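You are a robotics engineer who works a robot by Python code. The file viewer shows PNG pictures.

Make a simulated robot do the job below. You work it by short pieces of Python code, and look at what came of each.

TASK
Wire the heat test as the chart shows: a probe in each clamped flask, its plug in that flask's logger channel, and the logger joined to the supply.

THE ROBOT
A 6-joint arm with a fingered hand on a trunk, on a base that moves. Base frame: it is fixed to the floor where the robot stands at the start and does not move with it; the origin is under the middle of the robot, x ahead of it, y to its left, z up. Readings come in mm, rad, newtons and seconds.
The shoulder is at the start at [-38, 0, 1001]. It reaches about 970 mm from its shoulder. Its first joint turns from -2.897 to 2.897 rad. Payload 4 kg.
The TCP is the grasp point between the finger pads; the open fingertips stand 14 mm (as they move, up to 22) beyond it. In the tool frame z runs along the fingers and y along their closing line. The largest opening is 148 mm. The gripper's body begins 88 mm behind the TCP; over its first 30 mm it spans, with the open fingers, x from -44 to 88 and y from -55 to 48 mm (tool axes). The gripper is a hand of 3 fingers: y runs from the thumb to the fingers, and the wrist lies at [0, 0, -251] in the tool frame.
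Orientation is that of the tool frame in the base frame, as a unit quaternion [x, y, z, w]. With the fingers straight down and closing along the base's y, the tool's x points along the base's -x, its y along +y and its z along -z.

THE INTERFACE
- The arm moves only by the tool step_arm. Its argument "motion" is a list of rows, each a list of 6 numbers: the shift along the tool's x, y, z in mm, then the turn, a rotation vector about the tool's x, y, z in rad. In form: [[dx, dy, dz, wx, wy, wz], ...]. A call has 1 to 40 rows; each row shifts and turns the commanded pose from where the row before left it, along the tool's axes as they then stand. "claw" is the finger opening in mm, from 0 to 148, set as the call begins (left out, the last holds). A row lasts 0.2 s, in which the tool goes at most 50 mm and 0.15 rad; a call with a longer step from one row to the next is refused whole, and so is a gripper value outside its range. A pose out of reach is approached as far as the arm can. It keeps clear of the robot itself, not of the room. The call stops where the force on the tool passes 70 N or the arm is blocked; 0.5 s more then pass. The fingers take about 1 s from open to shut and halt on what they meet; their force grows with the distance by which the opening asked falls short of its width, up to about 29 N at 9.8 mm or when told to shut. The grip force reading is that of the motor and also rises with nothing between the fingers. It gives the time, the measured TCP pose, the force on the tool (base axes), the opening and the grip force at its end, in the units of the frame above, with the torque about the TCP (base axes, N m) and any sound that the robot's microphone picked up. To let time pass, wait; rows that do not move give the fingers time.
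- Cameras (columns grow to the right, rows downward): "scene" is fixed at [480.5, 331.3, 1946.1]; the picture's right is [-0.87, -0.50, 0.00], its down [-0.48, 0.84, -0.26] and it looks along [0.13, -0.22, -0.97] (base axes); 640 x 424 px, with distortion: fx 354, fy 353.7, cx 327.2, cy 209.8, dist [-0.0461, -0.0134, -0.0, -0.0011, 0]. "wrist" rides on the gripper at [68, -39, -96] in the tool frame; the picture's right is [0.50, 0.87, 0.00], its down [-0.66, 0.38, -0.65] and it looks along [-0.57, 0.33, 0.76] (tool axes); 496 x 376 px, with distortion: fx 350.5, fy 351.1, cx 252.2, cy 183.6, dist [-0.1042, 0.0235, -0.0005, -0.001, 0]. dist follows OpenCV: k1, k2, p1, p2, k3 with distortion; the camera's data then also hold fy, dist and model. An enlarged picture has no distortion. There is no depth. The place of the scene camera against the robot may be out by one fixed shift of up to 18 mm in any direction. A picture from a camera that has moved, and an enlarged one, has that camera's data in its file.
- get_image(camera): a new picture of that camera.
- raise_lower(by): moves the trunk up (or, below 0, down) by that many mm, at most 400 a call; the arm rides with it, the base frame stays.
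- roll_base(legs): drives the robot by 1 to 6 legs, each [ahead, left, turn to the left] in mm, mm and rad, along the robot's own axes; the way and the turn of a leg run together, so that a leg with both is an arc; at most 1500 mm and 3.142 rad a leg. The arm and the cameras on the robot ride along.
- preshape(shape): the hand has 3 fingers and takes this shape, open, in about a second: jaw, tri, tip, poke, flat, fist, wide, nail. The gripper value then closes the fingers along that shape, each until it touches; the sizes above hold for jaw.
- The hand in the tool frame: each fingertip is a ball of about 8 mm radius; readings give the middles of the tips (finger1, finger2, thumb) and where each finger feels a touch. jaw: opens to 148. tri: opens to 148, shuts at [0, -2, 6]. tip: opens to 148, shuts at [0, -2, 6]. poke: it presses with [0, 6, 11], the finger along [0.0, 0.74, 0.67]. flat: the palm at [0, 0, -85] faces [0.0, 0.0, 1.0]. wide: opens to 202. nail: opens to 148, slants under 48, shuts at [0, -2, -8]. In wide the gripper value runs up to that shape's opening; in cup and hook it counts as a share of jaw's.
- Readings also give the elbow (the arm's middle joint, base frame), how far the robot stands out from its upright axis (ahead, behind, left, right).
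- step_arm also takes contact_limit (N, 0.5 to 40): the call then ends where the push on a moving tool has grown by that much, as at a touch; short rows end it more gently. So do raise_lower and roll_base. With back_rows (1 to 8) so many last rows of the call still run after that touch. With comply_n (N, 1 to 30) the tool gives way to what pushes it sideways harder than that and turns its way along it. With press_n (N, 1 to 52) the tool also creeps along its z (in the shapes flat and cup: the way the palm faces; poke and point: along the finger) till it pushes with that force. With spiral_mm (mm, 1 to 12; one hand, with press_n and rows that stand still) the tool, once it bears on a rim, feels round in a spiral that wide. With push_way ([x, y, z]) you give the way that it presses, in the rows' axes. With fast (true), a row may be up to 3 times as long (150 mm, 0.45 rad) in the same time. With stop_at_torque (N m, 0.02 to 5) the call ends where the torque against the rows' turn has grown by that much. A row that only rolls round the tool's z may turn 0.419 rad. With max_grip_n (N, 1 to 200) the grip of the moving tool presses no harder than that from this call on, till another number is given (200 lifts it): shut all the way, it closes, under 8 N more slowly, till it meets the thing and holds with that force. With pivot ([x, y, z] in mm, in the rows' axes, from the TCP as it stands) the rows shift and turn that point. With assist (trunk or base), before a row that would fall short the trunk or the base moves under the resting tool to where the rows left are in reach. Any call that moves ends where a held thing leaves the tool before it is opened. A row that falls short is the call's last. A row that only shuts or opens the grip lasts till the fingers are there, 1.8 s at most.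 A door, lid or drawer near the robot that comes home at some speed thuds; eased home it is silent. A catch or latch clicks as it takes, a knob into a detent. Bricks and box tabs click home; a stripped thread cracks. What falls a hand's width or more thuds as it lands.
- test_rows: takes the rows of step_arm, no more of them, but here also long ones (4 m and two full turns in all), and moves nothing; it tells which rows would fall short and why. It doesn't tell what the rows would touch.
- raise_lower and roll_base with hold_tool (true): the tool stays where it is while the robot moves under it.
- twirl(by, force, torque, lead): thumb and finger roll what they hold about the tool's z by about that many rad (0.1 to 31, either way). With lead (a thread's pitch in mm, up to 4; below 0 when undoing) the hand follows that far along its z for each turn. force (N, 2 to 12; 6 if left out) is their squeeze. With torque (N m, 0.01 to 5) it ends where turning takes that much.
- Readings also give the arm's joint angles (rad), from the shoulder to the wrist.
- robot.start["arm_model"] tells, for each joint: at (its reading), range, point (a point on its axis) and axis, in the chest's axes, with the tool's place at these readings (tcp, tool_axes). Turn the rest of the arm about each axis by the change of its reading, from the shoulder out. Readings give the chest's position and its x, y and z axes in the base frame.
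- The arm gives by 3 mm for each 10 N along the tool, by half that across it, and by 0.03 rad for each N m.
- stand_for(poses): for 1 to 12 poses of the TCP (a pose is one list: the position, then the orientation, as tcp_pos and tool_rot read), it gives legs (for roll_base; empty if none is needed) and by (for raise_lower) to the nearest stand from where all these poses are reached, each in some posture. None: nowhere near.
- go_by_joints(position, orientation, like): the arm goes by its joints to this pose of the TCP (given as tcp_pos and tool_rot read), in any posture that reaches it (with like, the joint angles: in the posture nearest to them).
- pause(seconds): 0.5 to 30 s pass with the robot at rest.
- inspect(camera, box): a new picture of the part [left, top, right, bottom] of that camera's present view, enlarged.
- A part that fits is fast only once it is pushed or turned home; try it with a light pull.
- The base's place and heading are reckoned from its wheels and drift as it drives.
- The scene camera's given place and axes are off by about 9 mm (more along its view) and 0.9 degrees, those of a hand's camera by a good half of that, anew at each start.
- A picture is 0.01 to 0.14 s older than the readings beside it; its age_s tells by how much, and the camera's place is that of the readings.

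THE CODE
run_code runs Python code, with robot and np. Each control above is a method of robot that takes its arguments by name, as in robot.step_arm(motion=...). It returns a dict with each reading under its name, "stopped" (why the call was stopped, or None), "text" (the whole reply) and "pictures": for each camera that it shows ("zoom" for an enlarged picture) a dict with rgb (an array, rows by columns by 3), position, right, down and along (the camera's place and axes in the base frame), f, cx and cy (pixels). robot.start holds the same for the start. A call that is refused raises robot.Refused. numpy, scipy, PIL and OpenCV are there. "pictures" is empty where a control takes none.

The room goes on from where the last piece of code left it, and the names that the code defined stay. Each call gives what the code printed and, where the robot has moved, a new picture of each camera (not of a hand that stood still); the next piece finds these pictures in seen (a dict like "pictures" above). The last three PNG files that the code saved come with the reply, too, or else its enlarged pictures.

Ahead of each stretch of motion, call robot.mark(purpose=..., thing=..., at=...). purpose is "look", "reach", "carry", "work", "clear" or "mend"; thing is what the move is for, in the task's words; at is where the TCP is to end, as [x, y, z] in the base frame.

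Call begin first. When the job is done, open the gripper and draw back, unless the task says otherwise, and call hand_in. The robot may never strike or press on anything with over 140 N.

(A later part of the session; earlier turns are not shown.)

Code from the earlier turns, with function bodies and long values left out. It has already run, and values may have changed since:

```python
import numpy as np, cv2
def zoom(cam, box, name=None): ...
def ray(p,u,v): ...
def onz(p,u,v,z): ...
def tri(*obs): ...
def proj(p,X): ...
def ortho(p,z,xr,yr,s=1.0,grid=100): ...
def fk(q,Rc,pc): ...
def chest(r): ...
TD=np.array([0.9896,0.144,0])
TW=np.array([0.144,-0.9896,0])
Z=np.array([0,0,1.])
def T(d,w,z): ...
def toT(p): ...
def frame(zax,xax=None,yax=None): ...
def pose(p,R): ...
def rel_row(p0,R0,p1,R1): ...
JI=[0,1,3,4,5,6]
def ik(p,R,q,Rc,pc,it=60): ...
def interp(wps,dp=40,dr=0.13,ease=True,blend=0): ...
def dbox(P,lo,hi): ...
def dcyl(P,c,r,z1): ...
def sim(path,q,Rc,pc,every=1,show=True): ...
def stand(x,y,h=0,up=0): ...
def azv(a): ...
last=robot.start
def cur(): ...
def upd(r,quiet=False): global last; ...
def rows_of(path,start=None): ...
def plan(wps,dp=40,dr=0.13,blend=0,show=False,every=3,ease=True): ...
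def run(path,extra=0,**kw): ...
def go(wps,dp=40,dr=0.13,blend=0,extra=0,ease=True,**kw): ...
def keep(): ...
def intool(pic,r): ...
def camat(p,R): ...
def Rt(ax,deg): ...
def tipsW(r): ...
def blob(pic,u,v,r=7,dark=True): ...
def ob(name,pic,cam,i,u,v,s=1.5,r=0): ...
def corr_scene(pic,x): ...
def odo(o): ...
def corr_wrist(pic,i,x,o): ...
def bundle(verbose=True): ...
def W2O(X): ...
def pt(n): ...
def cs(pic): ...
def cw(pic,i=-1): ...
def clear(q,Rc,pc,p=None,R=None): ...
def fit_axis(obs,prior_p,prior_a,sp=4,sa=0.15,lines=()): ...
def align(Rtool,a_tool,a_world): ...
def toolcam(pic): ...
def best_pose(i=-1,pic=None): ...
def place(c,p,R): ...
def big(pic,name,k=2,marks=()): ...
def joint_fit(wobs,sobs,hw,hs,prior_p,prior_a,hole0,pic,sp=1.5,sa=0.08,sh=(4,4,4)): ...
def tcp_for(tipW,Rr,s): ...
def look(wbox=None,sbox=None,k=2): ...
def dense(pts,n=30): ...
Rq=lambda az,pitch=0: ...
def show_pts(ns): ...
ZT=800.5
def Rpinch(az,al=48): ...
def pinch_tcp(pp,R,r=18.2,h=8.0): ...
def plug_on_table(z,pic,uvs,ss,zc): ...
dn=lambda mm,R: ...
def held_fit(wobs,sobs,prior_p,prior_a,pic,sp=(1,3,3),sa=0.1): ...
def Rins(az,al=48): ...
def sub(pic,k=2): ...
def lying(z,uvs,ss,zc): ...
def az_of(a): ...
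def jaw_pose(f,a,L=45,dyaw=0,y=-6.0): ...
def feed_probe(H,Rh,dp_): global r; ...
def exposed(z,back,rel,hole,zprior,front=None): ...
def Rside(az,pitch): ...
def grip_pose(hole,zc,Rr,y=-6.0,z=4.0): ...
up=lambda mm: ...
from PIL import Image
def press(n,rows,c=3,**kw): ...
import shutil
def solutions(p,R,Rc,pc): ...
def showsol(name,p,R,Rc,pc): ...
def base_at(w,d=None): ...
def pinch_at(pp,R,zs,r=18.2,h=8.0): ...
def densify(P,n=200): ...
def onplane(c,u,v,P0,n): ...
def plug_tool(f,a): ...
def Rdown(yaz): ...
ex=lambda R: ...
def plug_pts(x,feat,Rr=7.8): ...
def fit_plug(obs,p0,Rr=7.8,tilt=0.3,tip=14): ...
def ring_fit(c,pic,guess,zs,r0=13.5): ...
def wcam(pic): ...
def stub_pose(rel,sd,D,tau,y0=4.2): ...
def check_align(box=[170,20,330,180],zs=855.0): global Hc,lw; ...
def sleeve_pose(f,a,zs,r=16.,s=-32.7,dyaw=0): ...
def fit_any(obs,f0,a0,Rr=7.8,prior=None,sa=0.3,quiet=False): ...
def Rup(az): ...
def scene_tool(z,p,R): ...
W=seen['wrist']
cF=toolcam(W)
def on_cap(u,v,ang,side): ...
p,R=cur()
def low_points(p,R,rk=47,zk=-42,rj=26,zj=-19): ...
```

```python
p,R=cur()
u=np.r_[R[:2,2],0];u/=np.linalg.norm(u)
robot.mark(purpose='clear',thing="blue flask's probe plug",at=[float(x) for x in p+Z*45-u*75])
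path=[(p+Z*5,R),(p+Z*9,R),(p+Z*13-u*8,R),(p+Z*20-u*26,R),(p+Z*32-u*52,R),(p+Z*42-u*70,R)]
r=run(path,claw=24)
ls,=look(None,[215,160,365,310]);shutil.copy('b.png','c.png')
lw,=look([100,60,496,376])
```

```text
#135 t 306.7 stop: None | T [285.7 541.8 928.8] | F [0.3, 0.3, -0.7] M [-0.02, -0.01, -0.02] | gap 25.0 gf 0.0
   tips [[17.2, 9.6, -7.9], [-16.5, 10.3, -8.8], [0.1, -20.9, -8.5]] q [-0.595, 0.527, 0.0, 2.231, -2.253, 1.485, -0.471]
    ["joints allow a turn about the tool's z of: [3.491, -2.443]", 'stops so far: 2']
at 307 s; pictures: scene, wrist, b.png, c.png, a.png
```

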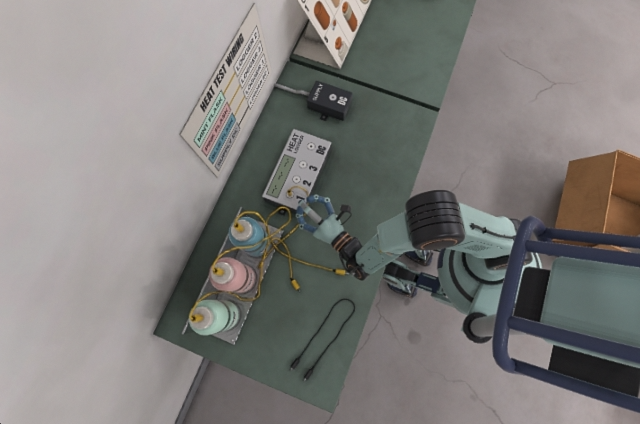

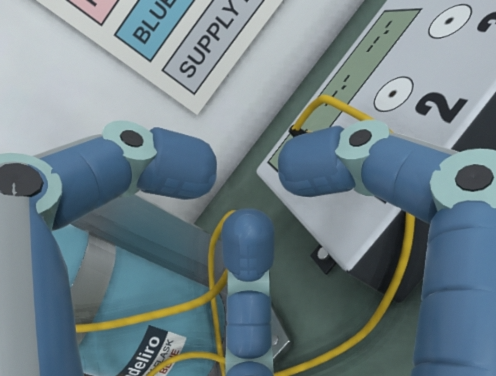

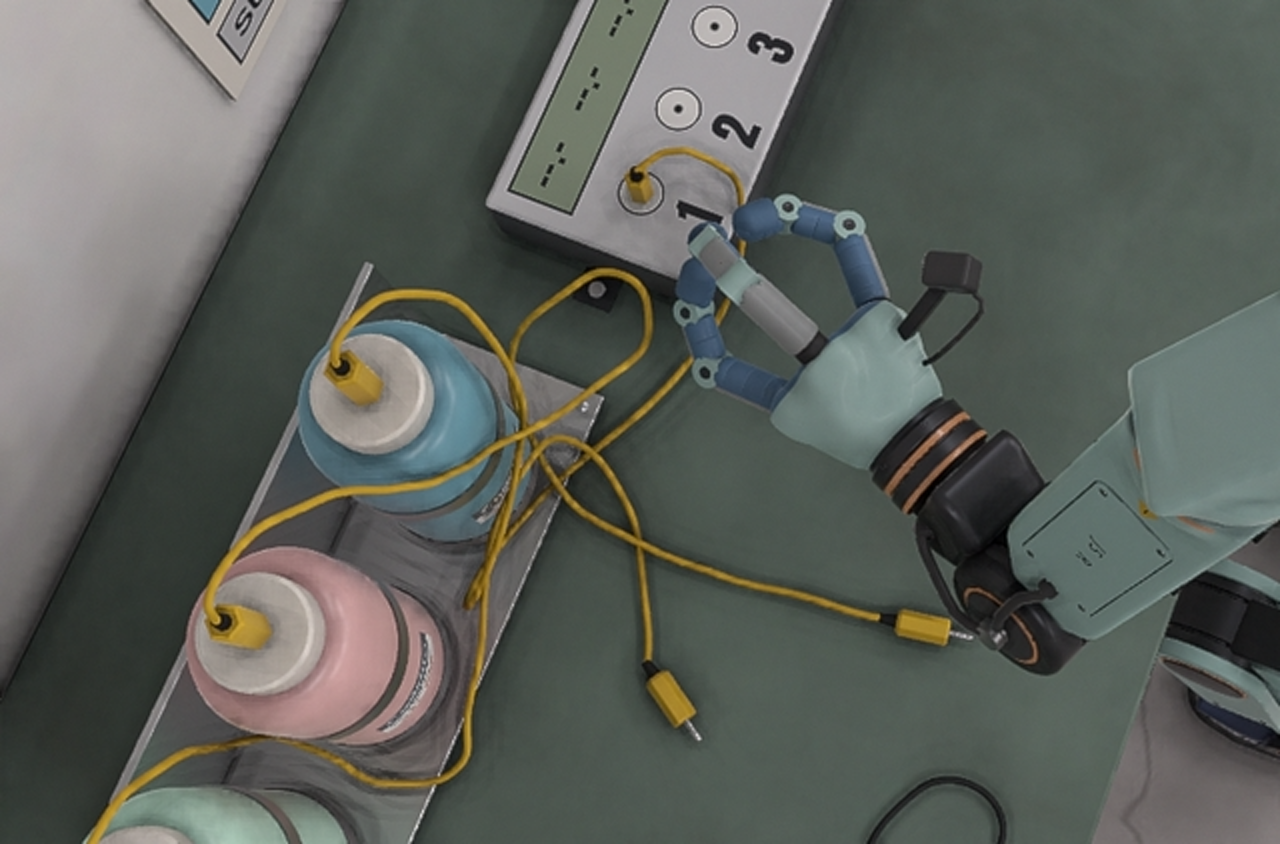

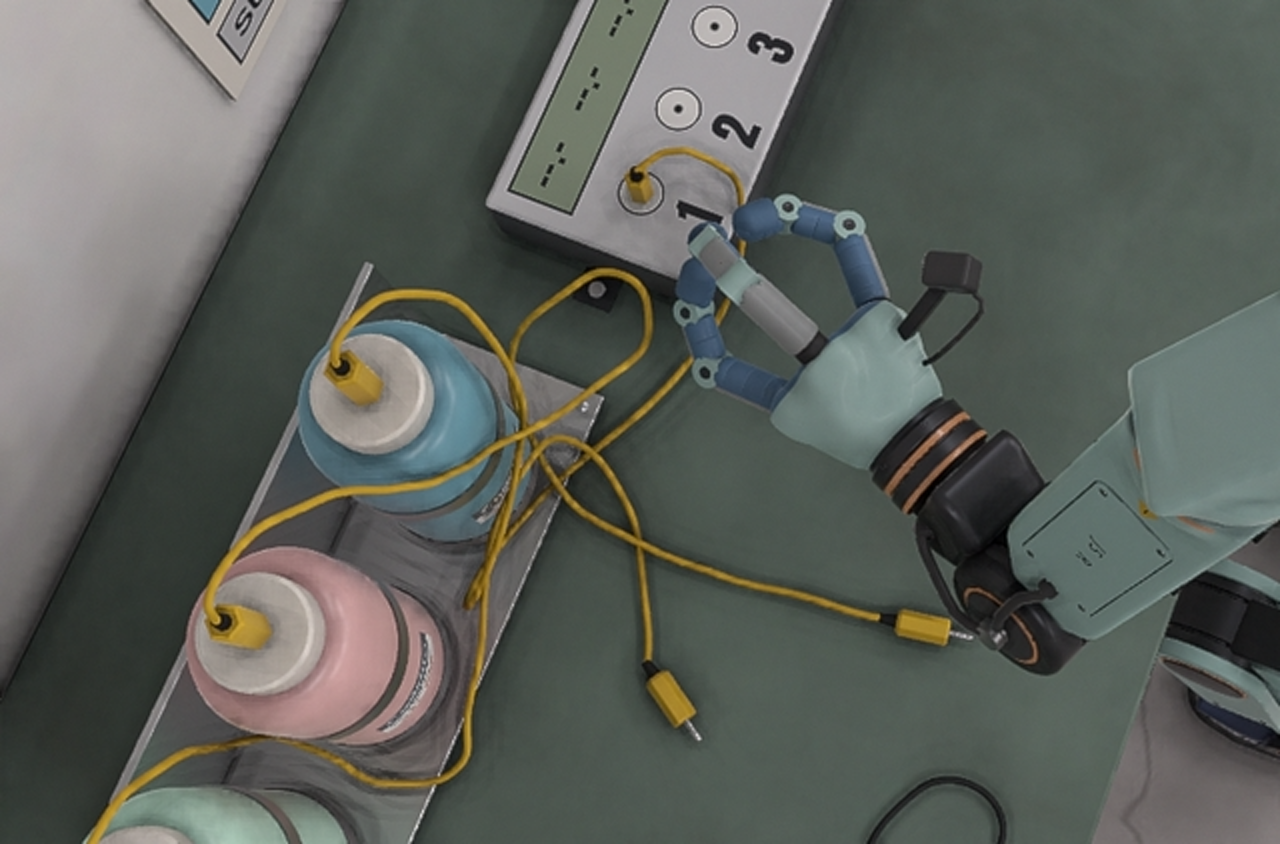

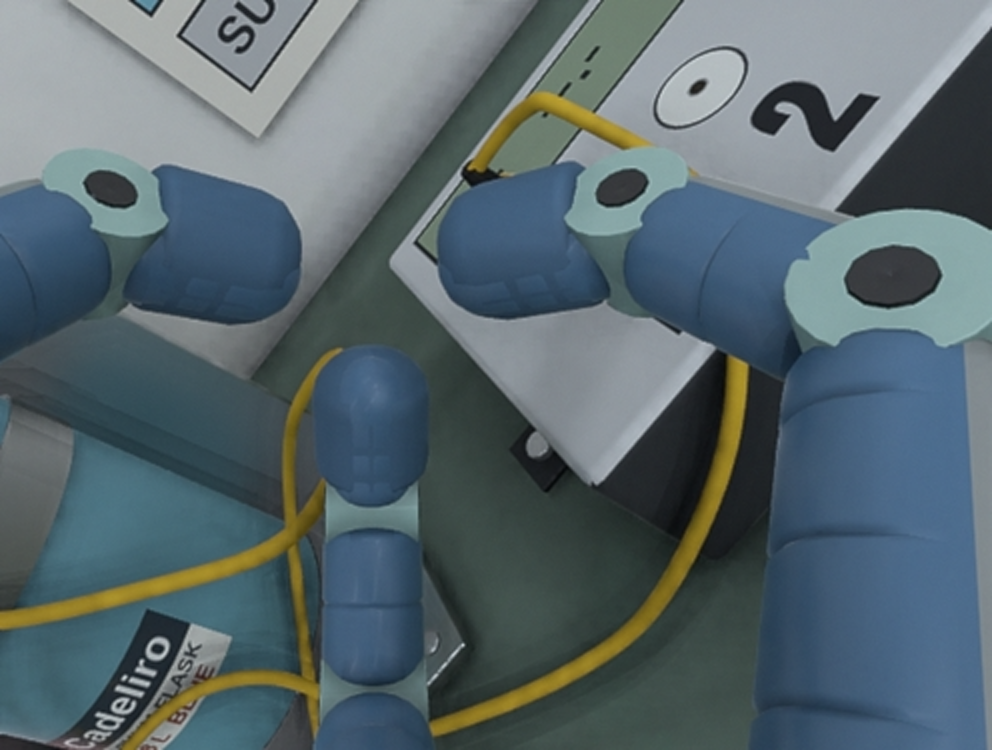

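```python
lsB,=look(None,[275,255,355,305])
fB,aB=lying(lsB,[(408,612),(369,556),(252,390)],[14,0,-39.5],807.2)
c_=cs(lsB);print('stub az',az_of(onz(c_,260,300,803)-onz(c_,256,395,807)))
def Rgroove(az,gam): return Rdown(az-(gam-90))
def sleeve_pose(f,a,zs,gam,r=16.5,s=-33.,dyaw=0):
    g=azv(az_of(a)+dyaw);R=Rgroove(az_of(g),gam);c=f+a*s-g*r/2
    return np.array([c[0],c[1],zs]),R
def jpath(pT,RT,qhint,lift=0,dp=35,dr=0.14):
    """TCP on a line, orientation as the joints would turn it"""
    Rc,pc=chest(last);q0=np.array(last['joint angles']);q1,e=ik(pT,RT,qhint,Rc,pc);p0,R0=cur()
    ts=np.linspace(0,1,13)[1:-1]
    w=[(p0+(pT-p0)*t+Z*lift*np.sin(np.pi*t),fk(q0+(q1-q0)*t,Rc,pc)[1]) for t in ts]+[(pT,RT)]
    print('goal joints',q1[JI].round(2));return w
pS,RS=sleeve_pose(fB,aB,ZT,210)
w=jpath(pS+Z*32,RS,[-0.6,0.5,0,1.4,0,1.1,2.2],lift=60)
path=plan(w,dp=35,dr=0.14,show=True,every=3)
```

```text
front [216.89 307.79 807.2 ] az -146.9 scale 0.995
stub az 69.3369012963636
goal joints [-0.64  0.62  1.38 -0.14  0.99  2.19]
0 [285. 538. 930.] [-0.62  0.53  2.2  -2.2   1.48 -0.44] (46, 'knuckle', 'logger')  
3 [282. 517. 939.] [-0.72  0.54  2.05 -1.89  1.45 -0.26] (63, 'knuckle', 'logger')  
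6 [278. 497. 945.] [-0.78  0.56  1.88 -1.63  1.46 -0.09] (53, 'knuckle', 'blue')  
9 [275. 477. 948.] [-0.81  0.58  1.7  -1.42  1.49  0.11] (41, 'knuckle', 'blue')  
12 [272. 457. 947.] [-0.82  0.62  1.53 -1.22  1.52  0.33] (39, 'knuckle', 'blue')  
15 [269. 438. 941.] [-0.82  0.65  1.38 -1.05  1.55  0.58] (44, 'knuckle', 'blue')  
18 [266. 419. 931.] [-0.81  0.67  1.26 -0.88  1.55  0.85] (54, 'knuckle', 'blue')  
21 [263. 400. 916.] [-0.78  0.68  1.19 -0.72  1.51  1.15] (46, 'knuckle', 'blue')  
24 [260. 381. 896.] [-0.75  0.68  1.18 -0.56  1.43  1.46] (39, 'knuckle', 'blue')  
27 [256. 361. 873.] [-0.71  0.66  1.22 -0.41  1.3   1.76] (28, 'cam', 'pink')  
30 [253. 342. 848.] [-0.67  0.63  1.31 -0.25  1.12  2.04] (3, 'cam', 'pink')  
33 [251. 330. 832.] [-0.64  0.62  1.38 -0.14  0.99  2.19] (-2, 'cam', 'pink')  
rows 34 worst (-2, 'cam', 'pink', 32) max dq [0.04 0.01 0.06 0.11 0.07 0.1 ]
at 307 s; pictures: b.png
```

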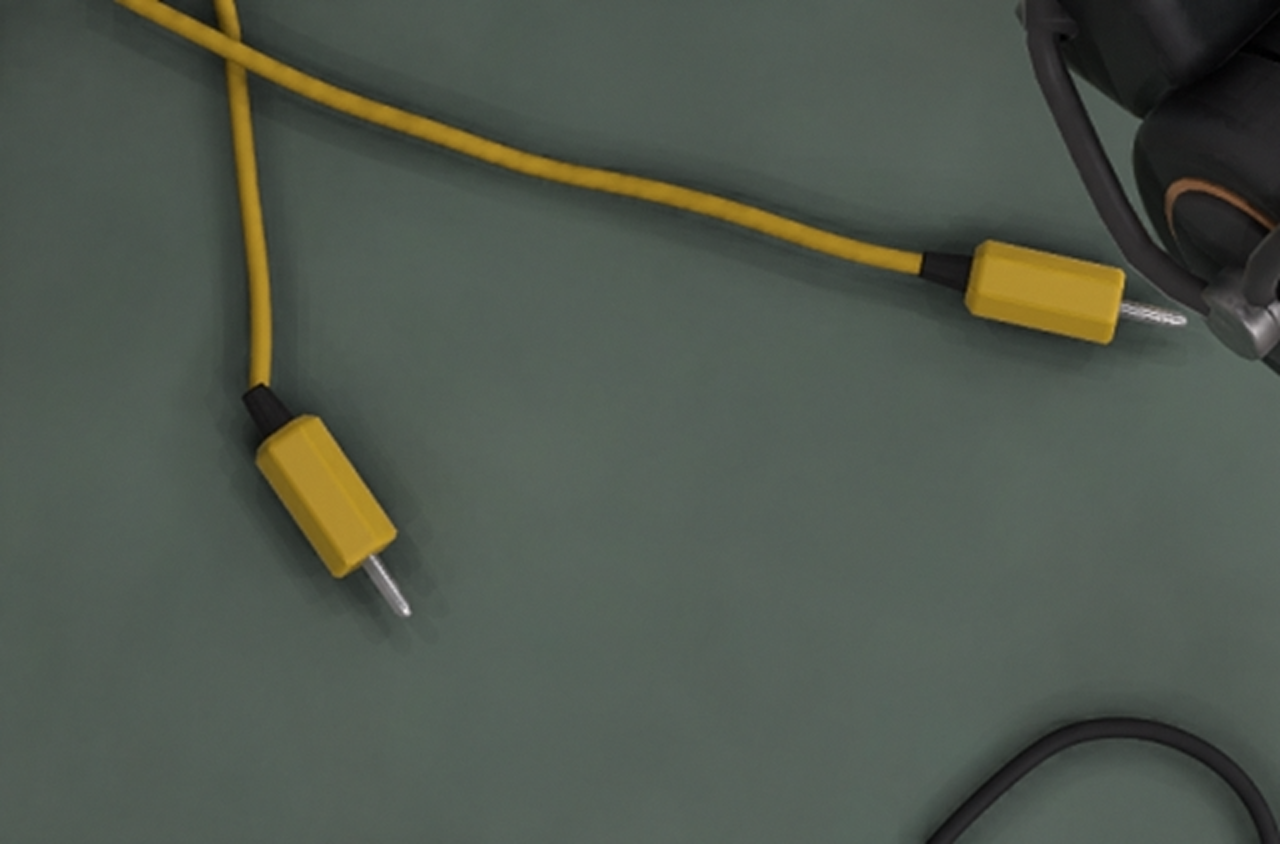

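```python
import inspect as _I
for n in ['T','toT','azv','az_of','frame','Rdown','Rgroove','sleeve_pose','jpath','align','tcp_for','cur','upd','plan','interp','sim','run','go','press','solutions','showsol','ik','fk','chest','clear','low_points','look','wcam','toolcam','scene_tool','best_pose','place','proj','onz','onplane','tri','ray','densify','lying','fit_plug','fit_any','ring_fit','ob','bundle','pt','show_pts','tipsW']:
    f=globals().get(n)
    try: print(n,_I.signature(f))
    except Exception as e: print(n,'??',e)
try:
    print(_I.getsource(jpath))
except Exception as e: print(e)
print(cur())
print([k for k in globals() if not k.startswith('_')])
```

```text
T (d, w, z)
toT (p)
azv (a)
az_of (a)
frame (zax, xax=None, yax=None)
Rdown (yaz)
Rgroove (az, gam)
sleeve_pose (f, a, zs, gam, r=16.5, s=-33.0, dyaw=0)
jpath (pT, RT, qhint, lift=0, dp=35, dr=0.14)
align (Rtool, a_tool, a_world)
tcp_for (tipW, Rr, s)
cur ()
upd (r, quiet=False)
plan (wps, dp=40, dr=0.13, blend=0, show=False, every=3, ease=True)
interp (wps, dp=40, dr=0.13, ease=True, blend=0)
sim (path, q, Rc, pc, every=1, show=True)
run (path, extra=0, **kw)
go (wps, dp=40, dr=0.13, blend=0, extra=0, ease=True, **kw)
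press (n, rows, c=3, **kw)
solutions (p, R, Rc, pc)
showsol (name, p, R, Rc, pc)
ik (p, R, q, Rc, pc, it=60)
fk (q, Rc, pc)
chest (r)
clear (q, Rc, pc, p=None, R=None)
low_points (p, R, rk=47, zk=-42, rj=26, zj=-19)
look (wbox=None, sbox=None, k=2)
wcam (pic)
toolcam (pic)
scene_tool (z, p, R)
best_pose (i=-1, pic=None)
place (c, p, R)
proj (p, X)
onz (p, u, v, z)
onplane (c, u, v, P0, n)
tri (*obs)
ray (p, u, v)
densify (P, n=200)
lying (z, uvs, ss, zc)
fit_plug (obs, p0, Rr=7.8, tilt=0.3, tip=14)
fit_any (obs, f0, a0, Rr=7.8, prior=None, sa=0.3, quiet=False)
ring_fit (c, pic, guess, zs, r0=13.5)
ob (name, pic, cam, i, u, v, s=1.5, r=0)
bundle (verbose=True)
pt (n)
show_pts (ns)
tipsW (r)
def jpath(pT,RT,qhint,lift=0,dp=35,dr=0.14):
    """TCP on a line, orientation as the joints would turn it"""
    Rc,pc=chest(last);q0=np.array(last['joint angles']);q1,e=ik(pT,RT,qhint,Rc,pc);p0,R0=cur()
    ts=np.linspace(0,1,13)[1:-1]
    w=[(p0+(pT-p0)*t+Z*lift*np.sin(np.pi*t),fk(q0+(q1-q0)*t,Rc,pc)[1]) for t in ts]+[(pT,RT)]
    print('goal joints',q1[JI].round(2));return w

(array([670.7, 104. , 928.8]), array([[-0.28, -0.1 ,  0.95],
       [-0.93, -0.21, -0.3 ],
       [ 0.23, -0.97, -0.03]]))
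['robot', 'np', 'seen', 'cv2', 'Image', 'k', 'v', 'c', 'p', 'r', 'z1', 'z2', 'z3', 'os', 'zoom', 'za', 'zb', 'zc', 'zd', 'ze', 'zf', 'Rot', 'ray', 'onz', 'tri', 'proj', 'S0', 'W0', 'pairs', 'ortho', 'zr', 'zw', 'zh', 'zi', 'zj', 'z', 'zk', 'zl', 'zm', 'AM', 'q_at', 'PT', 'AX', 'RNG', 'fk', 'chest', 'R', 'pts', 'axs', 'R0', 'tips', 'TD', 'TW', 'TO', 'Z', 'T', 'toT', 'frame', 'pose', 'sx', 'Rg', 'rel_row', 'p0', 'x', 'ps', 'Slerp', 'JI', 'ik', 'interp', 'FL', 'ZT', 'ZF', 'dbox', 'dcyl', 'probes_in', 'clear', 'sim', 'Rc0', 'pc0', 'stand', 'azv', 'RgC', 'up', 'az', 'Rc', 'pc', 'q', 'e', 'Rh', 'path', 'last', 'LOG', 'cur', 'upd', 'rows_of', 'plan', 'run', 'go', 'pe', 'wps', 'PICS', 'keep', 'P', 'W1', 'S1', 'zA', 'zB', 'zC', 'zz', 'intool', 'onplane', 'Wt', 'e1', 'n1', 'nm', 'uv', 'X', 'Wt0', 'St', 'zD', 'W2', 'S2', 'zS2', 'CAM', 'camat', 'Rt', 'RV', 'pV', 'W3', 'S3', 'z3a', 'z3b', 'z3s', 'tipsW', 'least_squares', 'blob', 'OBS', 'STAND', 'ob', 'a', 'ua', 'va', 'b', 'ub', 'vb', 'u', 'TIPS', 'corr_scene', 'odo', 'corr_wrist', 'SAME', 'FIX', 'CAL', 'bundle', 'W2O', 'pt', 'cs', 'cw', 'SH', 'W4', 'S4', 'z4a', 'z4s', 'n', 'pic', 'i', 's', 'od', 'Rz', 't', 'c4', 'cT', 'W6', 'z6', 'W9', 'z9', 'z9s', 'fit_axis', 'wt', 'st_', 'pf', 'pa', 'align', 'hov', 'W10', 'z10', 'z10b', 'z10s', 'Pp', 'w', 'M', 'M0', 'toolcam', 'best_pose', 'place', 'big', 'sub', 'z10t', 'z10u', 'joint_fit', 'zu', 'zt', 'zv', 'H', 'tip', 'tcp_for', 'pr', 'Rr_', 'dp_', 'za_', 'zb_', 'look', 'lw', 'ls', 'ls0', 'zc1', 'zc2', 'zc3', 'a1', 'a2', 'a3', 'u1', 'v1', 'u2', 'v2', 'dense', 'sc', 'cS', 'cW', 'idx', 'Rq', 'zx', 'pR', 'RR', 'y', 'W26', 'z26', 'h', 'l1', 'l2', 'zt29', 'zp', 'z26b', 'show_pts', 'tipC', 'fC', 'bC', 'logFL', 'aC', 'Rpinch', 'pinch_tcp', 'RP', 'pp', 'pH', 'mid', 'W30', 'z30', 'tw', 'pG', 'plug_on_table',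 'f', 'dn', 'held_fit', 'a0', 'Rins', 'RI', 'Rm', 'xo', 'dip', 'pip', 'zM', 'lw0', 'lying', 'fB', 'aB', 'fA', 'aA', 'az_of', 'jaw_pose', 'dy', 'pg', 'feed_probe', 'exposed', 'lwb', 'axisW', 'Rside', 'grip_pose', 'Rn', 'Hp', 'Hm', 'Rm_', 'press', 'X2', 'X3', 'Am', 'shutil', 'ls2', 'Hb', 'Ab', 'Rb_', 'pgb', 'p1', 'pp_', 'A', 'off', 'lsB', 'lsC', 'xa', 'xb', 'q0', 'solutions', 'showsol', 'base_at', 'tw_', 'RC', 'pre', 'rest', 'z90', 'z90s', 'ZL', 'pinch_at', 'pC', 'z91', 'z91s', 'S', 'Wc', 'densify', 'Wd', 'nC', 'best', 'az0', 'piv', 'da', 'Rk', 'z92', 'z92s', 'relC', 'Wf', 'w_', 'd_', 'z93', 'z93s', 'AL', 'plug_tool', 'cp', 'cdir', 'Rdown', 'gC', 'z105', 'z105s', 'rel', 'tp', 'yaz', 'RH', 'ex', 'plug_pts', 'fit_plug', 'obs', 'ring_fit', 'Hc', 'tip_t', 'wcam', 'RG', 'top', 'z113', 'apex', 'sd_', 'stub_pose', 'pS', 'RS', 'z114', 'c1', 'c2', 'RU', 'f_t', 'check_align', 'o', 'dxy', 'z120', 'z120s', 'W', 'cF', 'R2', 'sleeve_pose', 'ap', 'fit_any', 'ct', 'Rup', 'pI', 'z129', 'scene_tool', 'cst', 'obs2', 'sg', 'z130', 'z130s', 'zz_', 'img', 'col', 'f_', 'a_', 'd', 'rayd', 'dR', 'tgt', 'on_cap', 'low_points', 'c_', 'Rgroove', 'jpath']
at 307 s; pictures: none, as the robot has not moved
```

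```python
r=robot.get_image(camera='scene')
Image.fromarray(r['pictures']['scene']['rgb']).resize((1280,848),Image.LANCZOS).save('s.png')
print(proj(cs(r['pictures']['scene']) if False else r['pictures']['scene'],T(217,308,807)))
lw,lsx=None,None
res=look(None,[235,215,395,321])
print(type(res))
```

```text
[[303.68 286.85]]
<class 'list'>
at 307 s; pictures: s.png, b.png
```

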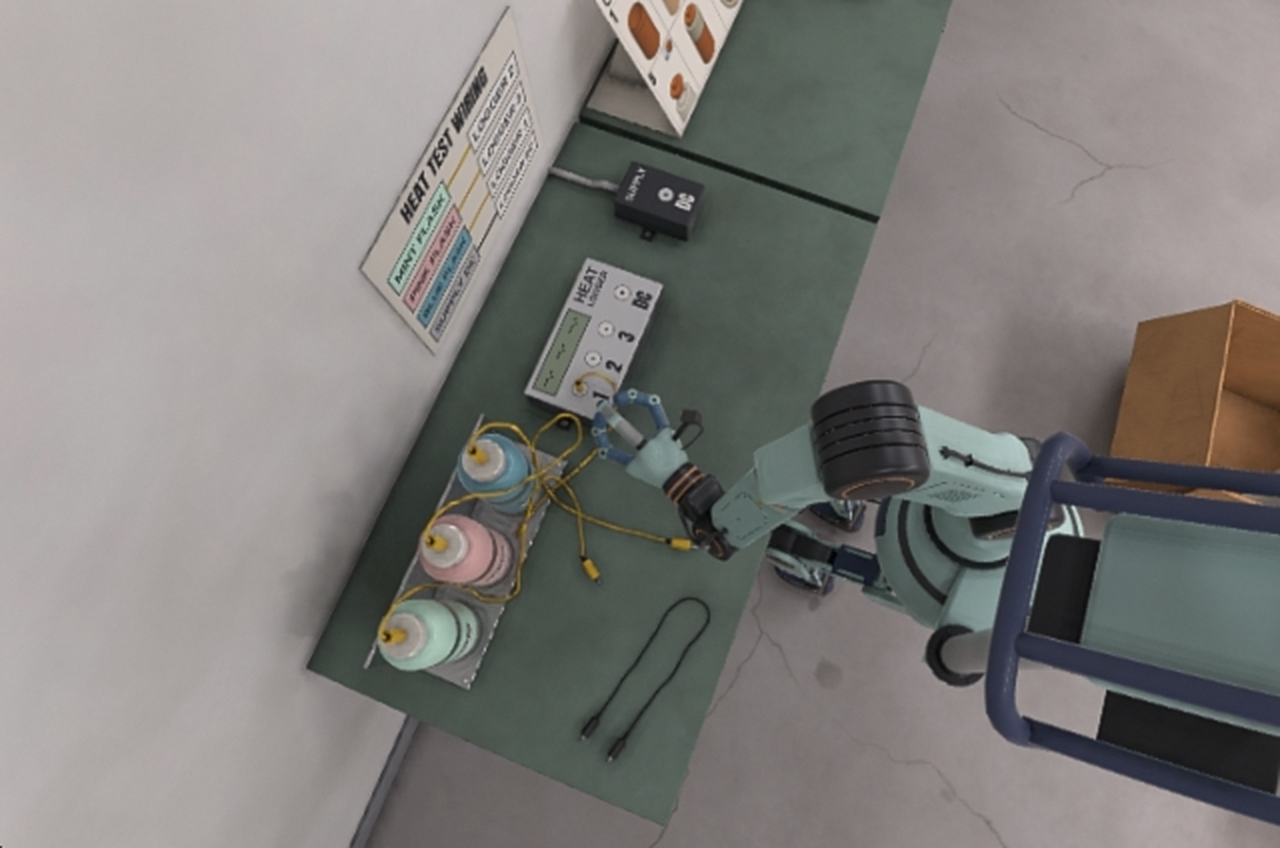

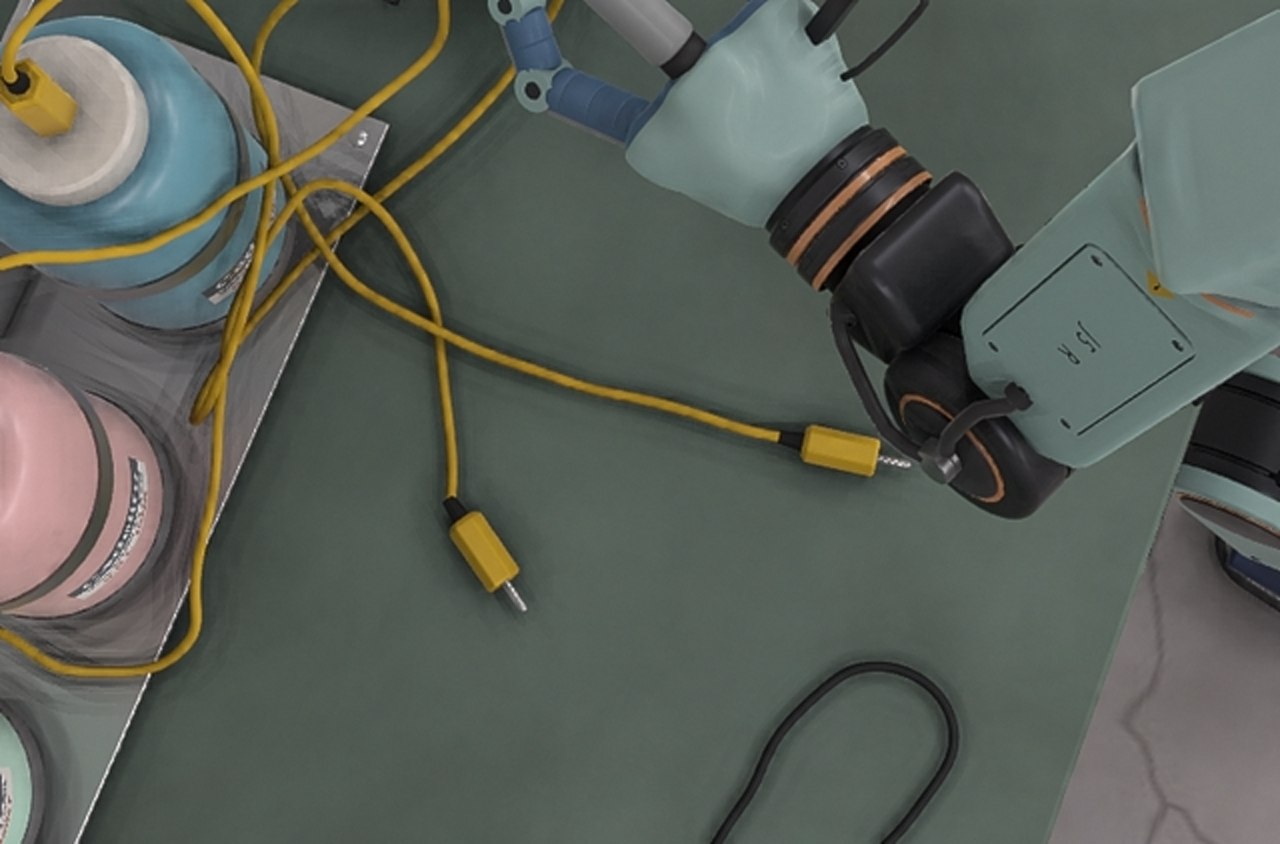

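```python
Rc,pc=chest(last)
for dy in [0,-10,-15,-20,-25,-30]:
    pS,RS=sleeve_pose(fB,aB,ZT,210,dyaw=dy)
    q,e=ik(pS,RS,[-0.6,0.5,0,1.4,0,1.1,2.0],Rc,pc)
    cam=pS+RS@np.array([77,-44,-107.])
    ct_=toT(cam)
    print(dy,toT(pS).round(1),q[JI].round(2),clear(q,Rc,pc,pS,RS),'cam',ct_.round(0),'gap pink',round(np.hypot(ct_[0]-393,ct_[1]-270)-46,1),'blue',round(np.hypot(ct_[0]-390,ct_[1]-392)-46,1))
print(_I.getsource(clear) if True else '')
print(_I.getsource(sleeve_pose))
```

```text
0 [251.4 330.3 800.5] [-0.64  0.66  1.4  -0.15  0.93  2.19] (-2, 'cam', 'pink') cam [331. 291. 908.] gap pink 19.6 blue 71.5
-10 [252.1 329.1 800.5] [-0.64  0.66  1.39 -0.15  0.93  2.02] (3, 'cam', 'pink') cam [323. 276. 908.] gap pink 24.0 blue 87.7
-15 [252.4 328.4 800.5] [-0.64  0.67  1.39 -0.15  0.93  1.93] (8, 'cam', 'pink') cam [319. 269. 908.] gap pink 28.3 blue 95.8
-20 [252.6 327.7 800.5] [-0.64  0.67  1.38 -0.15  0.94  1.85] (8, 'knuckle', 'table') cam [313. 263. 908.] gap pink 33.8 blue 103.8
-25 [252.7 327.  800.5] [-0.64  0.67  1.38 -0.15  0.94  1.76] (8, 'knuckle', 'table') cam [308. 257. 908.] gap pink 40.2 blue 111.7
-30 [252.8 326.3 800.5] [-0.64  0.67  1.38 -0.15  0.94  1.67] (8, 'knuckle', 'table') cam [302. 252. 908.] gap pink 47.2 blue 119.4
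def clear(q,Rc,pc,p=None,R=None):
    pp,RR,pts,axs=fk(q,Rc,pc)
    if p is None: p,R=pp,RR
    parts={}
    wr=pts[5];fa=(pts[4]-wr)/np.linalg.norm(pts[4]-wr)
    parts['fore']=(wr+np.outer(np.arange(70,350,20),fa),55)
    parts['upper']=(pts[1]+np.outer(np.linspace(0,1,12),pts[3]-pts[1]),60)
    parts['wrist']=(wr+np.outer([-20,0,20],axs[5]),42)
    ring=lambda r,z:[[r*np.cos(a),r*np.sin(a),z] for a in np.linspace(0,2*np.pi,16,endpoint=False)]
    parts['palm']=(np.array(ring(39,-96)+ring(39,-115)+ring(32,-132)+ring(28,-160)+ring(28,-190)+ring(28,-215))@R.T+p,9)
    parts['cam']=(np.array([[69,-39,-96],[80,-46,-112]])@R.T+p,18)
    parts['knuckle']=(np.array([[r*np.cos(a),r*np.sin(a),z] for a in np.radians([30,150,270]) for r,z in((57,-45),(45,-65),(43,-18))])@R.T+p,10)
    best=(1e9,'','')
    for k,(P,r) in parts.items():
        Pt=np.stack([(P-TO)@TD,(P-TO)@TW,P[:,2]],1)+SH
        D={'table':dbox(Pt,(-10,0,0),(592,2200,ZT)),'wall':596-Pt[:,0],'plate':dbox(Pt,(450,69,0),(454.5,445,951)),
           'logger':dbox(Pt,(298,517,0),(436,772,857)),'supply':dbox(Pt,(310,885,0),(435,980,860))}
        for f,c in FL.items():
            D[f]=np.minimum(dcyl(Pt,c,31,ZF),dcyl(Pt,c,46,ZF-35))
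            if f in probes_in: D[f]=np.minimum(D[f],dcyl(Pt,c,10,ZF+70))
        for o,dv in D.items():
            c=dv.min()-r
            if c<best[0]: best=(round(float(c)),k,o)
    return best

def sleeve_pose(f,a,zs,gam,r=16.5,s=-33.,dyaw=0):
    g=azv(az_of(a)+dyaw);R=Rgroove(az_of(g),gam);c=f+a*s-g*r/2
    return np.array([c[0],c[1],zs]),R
at 307 s; pictures: none, as the robot has not moved
```

```python
def sleeve2(f,a,zs,gam,dyaw=0,s=-42.,side=0.):
    g=azv(az_of(a)+dyaw);R=Rgroove(az_of(g),gam);c=f+a*s+azv(az_of(a)+90)*side
    return np.array([c[0],c[1],zs]),R
def ball_report(p,R,f,a,claw):
    r=8+claw/2
    for nm,g in (('f1',30),('f2',150),('th',270)):
        b=p+R@np.array([r*np.cos(np.radians(g)),r*np.sin(np.radians(g)),0])
        d=b-f;s=d@azv(az_of(a));l=d@azv(az_of(a)+90)
        ds=max(0,-29.5-s);dl=max(0,abs(l)-7.8)
        print(nm,'s %.1f lat %.1f gap to body %.1f'%(s,l,np.hypot(ds,dl)-8))
pS,RS=sleeve2(fB,aB,ZT,210,dyaw=-20,s=-42.5,side=2)
ball_report(pS,RS,fB,aB,28)
print(toT(pS))
w=jpath(pS+Z*32,RS,[-0.6,0.5,0,1.4,0,1.1,2.0],lift=60)
path=plan(w,dp=35,dr=0.14,show=True,every=1)
print(len(path))
```

```text
f1 s -63.2 lat 9.5 gap to body 25.7
f2 s -38.7 lat -19.7 gap to body 7.0
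th s -25.6 lat 16.1 gap to body 0.3
[253.58 329.33 800.5 ]
goal joints [-0.64  0.62  1.37 -0.14  1.    1.84]
0 [285. 538. 930.] [-0.62  0.53  2.2  -2.19  1.48 -0.44] (47, 'knuckle', 'logger')  
1 [284. 530. 934.] [-0.66  0.53  2.15 -2.07  1.47 -0.39] (59, 'knuckle', 'logger')  
2 [283. 522. 937.] [-0.7   0.53  2.09 -1.96  1.46 -0.34] (64, 'knuckle', 'logger')  
3 [282. 515. 940.] [-0.73  0.54  2.03 -1.86  1.45 -0.29] (64, 'knuckle', 'logger')  
4 [280. 507. 943.] [-0.75  0.54  1.96 -1.76  1.45 -0.24] (62, 'knuckle', 'blue')  
5 [279. 500. 944.] [-0.77  0.55  1.9  -1.67  1.46 -0.18] (55, 'knuckle', 'blue')  
6 [278. 492. 946.] [-0.79  0.56  1.83 -1.58  1.47 -0.13] (49, 'knuckle', 'blue')  
7 [277. 485. 947.] [-0.8   0.57  1.77 -1.5   1.48 -0.07] (44, 'knuckle', 'blue')  
8 [276. 478. 948.] [-0.81  0.58  1.7  -1.42  1.49 -0.  ] (40, 'knuckle', 'blue')  
9 [275. 470. 949.] [-0.82  0.59  1.64 -1.35  1.5   0.06] (37, 'knuckle', 'blue')  
10 [274. 463. 948.] [-0.82  0.61  1.57 -1.28  1.51  0.13] (35, 'knuckle', 'blue')  
11 [273. 456. 947.] [-0.82  0.62  1.51 -1.21  1.52  0.2 ] (34, 'knuckle', 'blue')  
12 [272. 449. 945.] [-0.82  0.63  1.46 -1.15  1.54  0.28] (34, 'knuckle', 'blue')  
13 [271. 442. 943.] [-0.82  0.65  1.4  -1.08  1.55  0.36] (35, 'knuckle', 'blue')  
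14 [269. 434. 940.] [-0.82  0.65  1.35 -1.02  1.55  0.44] (37, 'knuckle', 'blue')  
15 [268. 427. 936.] [-0.81  0.67  1.3  -0.96  1.55  0.53] (39, 'knuckle', 'blue')  
16 [267. 420. 932.] [-0.81  0.67  1.26 -0.9   1.55  0.62] (43, 'knuckle', 'blue')  
17 [266. 413. 927.] [-0.8   0.68  1.23 -0.84  1.55  0.72] (47, 'knuckle', 'blue')  
18 [265. 406. 921.] [-0.79  0.69  1.2  -0.78  1.54  0.82] (52, 'knuckle', 'blue')  
19 [264. 399. 916.] [-0.78  0.69  1.18 -0.72  1.52  0.92] (53, 'knuckle', 'blue')  
20 [263. 392. 909.] [-0.77  0.69  1.17 -0.66  1.5   1.02] (52, 'knuckle', 'blue')  
21 [262. 385. 902.] [-0.76  0.69  1.17 -0.6   1.47  1.12] (50, 'knuckle', 'blue')  
22 [261. 378. 894.] [-0.74  0.68  1.17 -0.55  1.43  1.22] (48, 'knuckle', 'pink')  
23 [260. 371. 886.] [-0.73  0.68  1.18 -0.49  1.38  1.32] (46, 'knuckle', 'blue')  
24 [259. 364. 877.] [-0.72  0.67  1.2  -0.43  1.33  1.42] (44, 'knuckle', 'blue')  
25 [258. 357. 868.] [-0.7   0.66  1.22 -0.37  1.28  1.52] (42, 'knuckle', 'blue')  
26 [257. 350. 859.] [-0.69  0.65  1.26 -0.32  1.21  1.61] (38, 'cam', 'pink')  
27 [256. 343. 850.] [-0.67  0.64  1.29 -0.26  1.14  1.7 ] (28, 'cam', 'pink')  
28 [254. 335. 841.] [-0.66  0.63  1.33 -0.19  1.07  1.78] (19, 'cam', 'pink')  
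29 [254. 331. 835.] [-0.65  0.63  1.35 -0.16  1.02  1.82] (14, 'cam', 'pink')  
30 [254. 329. 832.] [-0.64  0.62  1.37 -0.14  1.    1.84] (13, 'cam', 'pink')  
rows 31 worst (13, 'cam', 'pink', 30) max dq [0.04 0.01 0.07 0.12 0.07 0.1 ]
31
at 307 s; pictures: none, as the robot has not moved
```

```python
w=jpath(pS+Z*32,RS,[-0.6,0.5,0,1.4,0,1.1,2.0],lift=55)
n=len(w)
w=[(p-TD*25*np.sin(np.pi*(i+1)/n),R) for i,(p,R) in enumerate(w)]
path=plan(w,dp=35,dr=0.14,show=False)
robot.mark(purpose='reach',thing='plug of the mint flask probe',at=[float(x) for x in pS])
r=run(path,extra=1,claw=28)
lw,lsx=look([100,20,440,278],[265,245,345,298])
```

```text
goal joints [-0.64  0.62  1.37 -0.14  1.    1.84]
rows 31 worst (13, 'cam', 'pink', 30) max dq [0.05 0.01 0.06 0.12 0.07 0.1 ]
#136 t 313.7 stop: None | T [255.1 328.3 834.4] | F [0.0, -0.9, -0.5] M [0.01, 0.03, -0.03] | gap 27.6 gf 0.0
   tips [[19.5, 10.7, -9.0], [-18.3, 11.7, -7.7], [0.1, -22.0, -7.7]] q [-0.641, 0.618, 0.0, 1.367, -0.138, 0.995, 1.833]
    ["joints allow a turn about the tool's z of: [1.047, -4.712]", 'stops so far: 2']
at 314 s; pictures: scene, wrist, a.png, b.png
```

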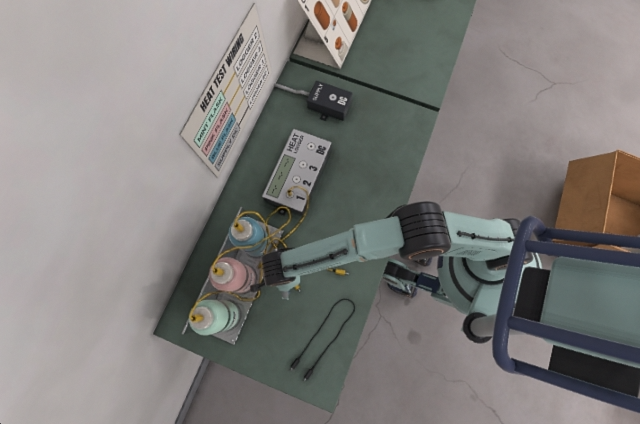

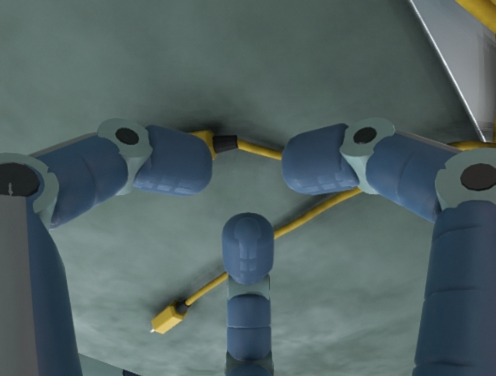

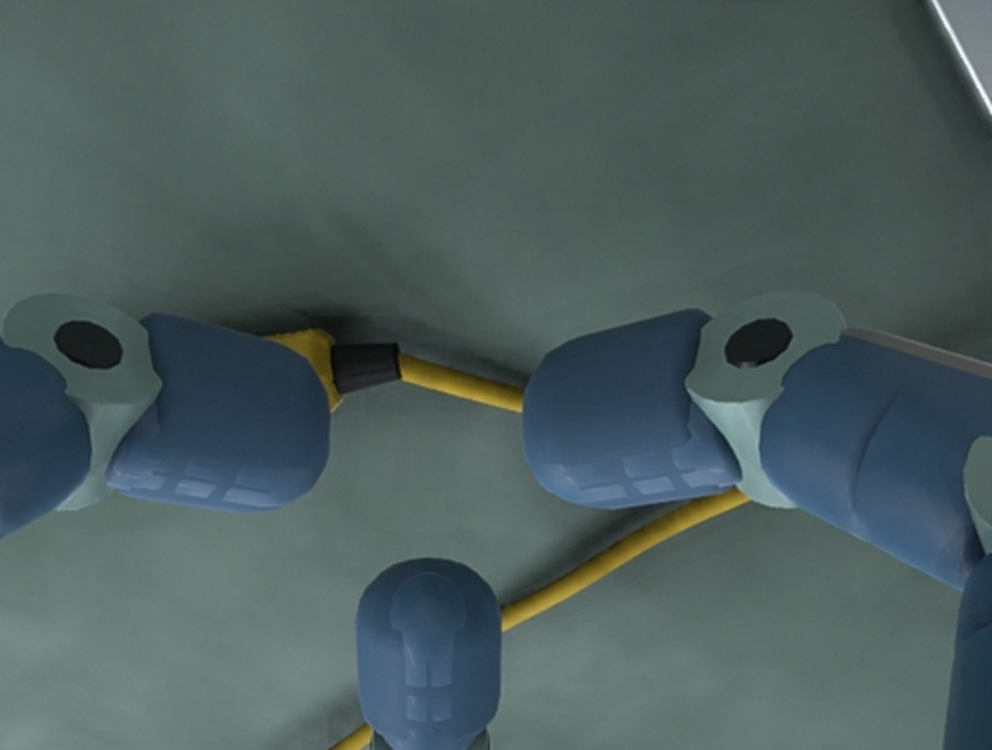

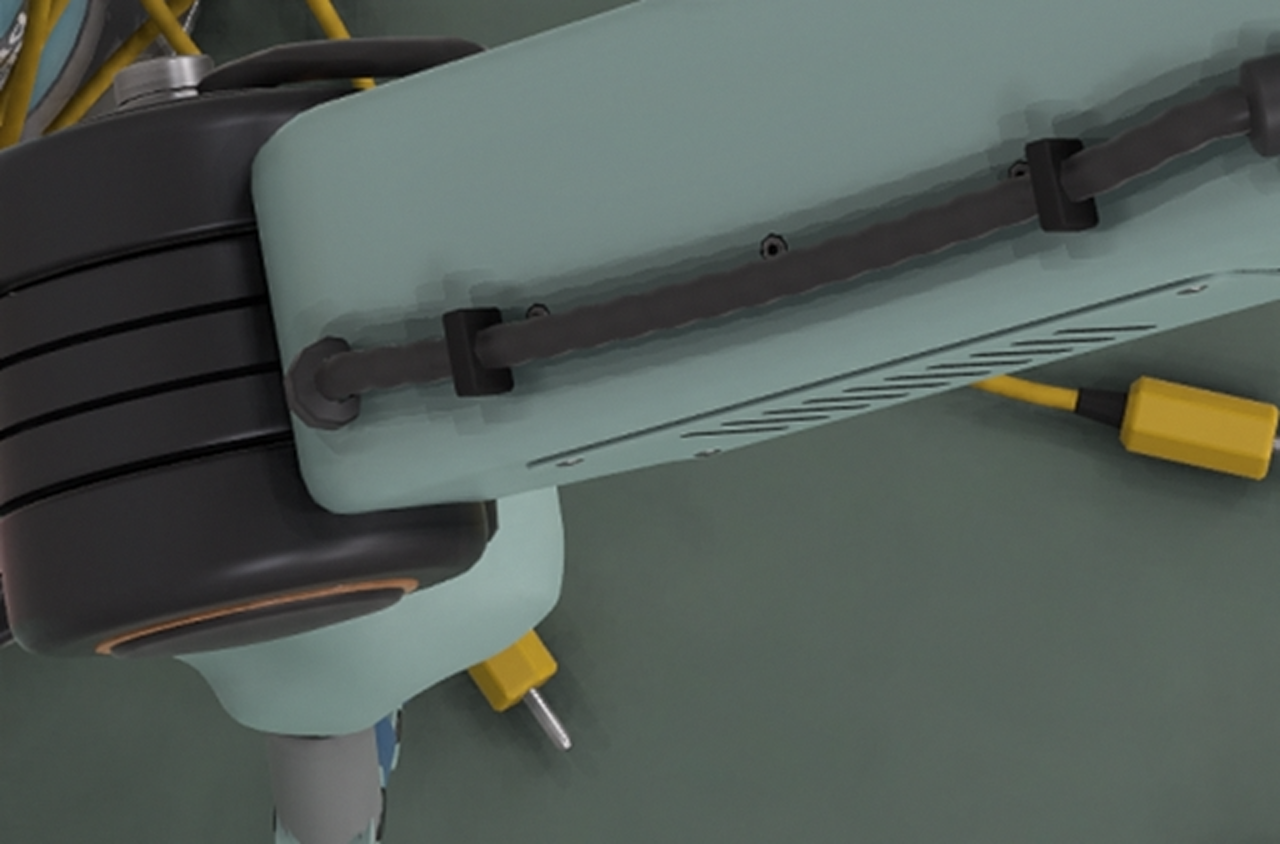

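```python
c,p_,R_=wcam(lw)
print('best pose',toT(p_),'cur',toT(cur()[0]))
for nm,uv in (('relief end',(398,362)),('relief start',(333,369)),('cord',(520,398))):
    X=onz(c,*uv,ZT+6.7);print(nm,toT(X).round(1))
print('expected end',toT(fB+aB*-39.5).round(1),'start',toT(fB+aB*-29.5).round(1))
```

```text
best pose [254.95 328.97 834.56] cur [255.1  328.26 834.4 ]
relief end [251.1 327.9 807.2]
relief start [243.  322.  807.2]
cord [260.3 345.8 807.2]
expected end [250.  329.4 807.2] start [241.6 323.9 807.2]
at 314 s; pictures: none, as the robot has not moved
```

```python
fB=fB+TD*1.2-TW*1.7
pS,RS=sleeve2(fB,aB,ZT,210,dyaw=-20,s=-42.5,side=2.3)
p0,R0=cur()
dlt=p0-p_   # reading noise against the joint-based pose
print(toT(pS),dlt)
robot.mark(purpose='reach',thing='plug of the mint flask probe',at=[float(x) for x in pS])
path=plan([(pS+dlt+Z*16,RS),(pS+dlt-Z*1.5,RS)],dp=6,dr=0.1,ease=False)
r=run(path,contact_limit=2.5)
lw,lsx=look([130,70,370,252],None)
```

```text
[254.94 327.38 800.5 ] [ 0.04  0.73 -0.16]
rows 6 worst (6, 'knuckle', 'table', 5) max dq [0.   0.01 0.   0.   0.01 0.  ]
#137 t 316.0 stop: stopped in row 6: the force on the tool changed by as much as was asked; the commanded pose now lies on the row's line, as far along as the tool got | T [255.1 327.7 799.8] | F [0.0, 0.9, -0.2] M [0.03, 0.01, 0.01] | gap 27.3 gf 0.1
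   tips [[19.5, 10.7, -9.0], [-18.3, 11.7, -7.7], [0.1, -22.0, -7.7]] q [-0.641, 0.674, 0.0, 1.37, -0.15, 0.948, 1.854]
    ["joints allow a turn about the tool's z of: [1.047, -4.712]", 'stops so far: 2', "stopped in row 6: the force on the tool changed by as much as was asked; the commanded pose now lies on the row's line, as far along as the tool got"]
Traceback (most recent call last):
  File "code195", line 9, in <module>
    lw,lsx=look([130,70,370,252],None)
    ^^^^^^
ValueError: not enough values to unpack (expected 2, got 1)
at 316 s; pictures: scene, wrist, a.png
```

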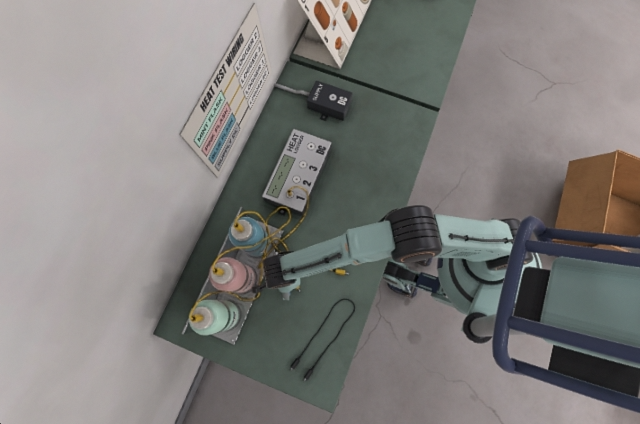

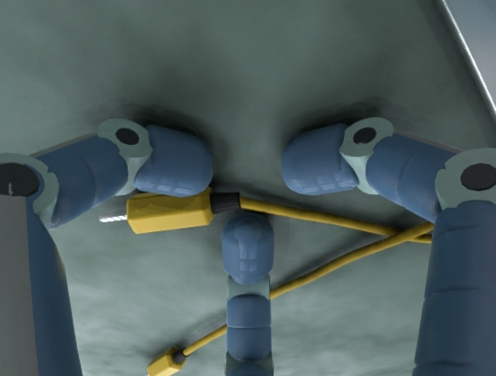

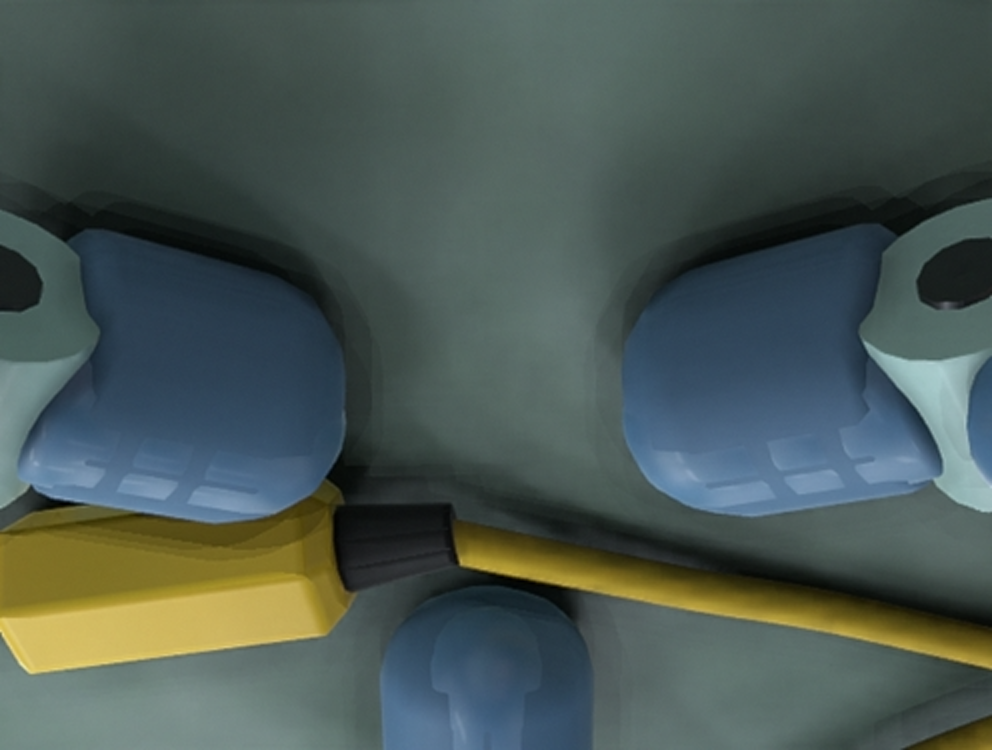

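```python
r=upd(robot.step_arm(motion=[[0]*6]*3,claw=0,max_grip_n=10))
print(r['text'][:900])
lw,=look([90,70,390,297],None)
```

```text
#138 t 317.1 stop: None | T [254.3 326.5 801.3] | F [-0.3, -1.6, 4.2] M [-0.01, 0.0, 0.02] | gap 2.6 gf 0.0
   tips [[8.3, 5.6, -7.0], [-8.3, 5.5, -6.8], [-0.1, -11.7, -7.5]] q [-0.641, 0.672, 0.0, 1.37, -0.15, 0.949, 1.854]
    ['mean force: [0.0, -0.2, 0.76]', 'touch: [-, [-6.9, 3.4, 0.3], [-3.7, -6.9, -6.0]]', "joints allow a turn about the tool's z of: [1.047, -4.712]", 'stops so far: 2']
time_s: 317.1
tcp_pos: [608.7, 312.5, 801.3]
tool_rot: [0.976, 0.217, 0.0, 0.003]
force: [-0.3, -1.6, 4.2]
mean force: [0.0, -0.2, 0.76]
torque: [-0.01, 0.0, 0.02]
finger_gap: 2.6
gripper_force: 0.0
shape: nail
fingertips: [[8.3, 5.6, -7.0], [-8.3, 5.5, -6.8], [-0.1, -11.7, -7.5]]
touch: [-, [-6.9, 3.4, 0.3], [-3.7, -6.9, -6.0]]
joint angles: [-0.641, 0.672, 0.0, 1.37, -0.15, 0.949, 1.854]
elbow: [378.2, 121.3, 1223.4]
joints allow a turn about the tool's z of: [1.047, -4.712]
trunk travel left (down, up): [-150.0, 167.0]
robot x, y, heading: [155.5, -37.2, -0.001]
stands out: [523.0, 316.0, 442.0, 260.0]
chest position: [87.9, -37.9, 1007.4]
chest axes: [[0.9806, -0.0006, -0.1958], [0.0007, 1.0, 0.0002], [0.1958, -0.0003, 0.9806]]
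stops so far: 2
at 317 s; pictures: scene, wrist, a.png
```

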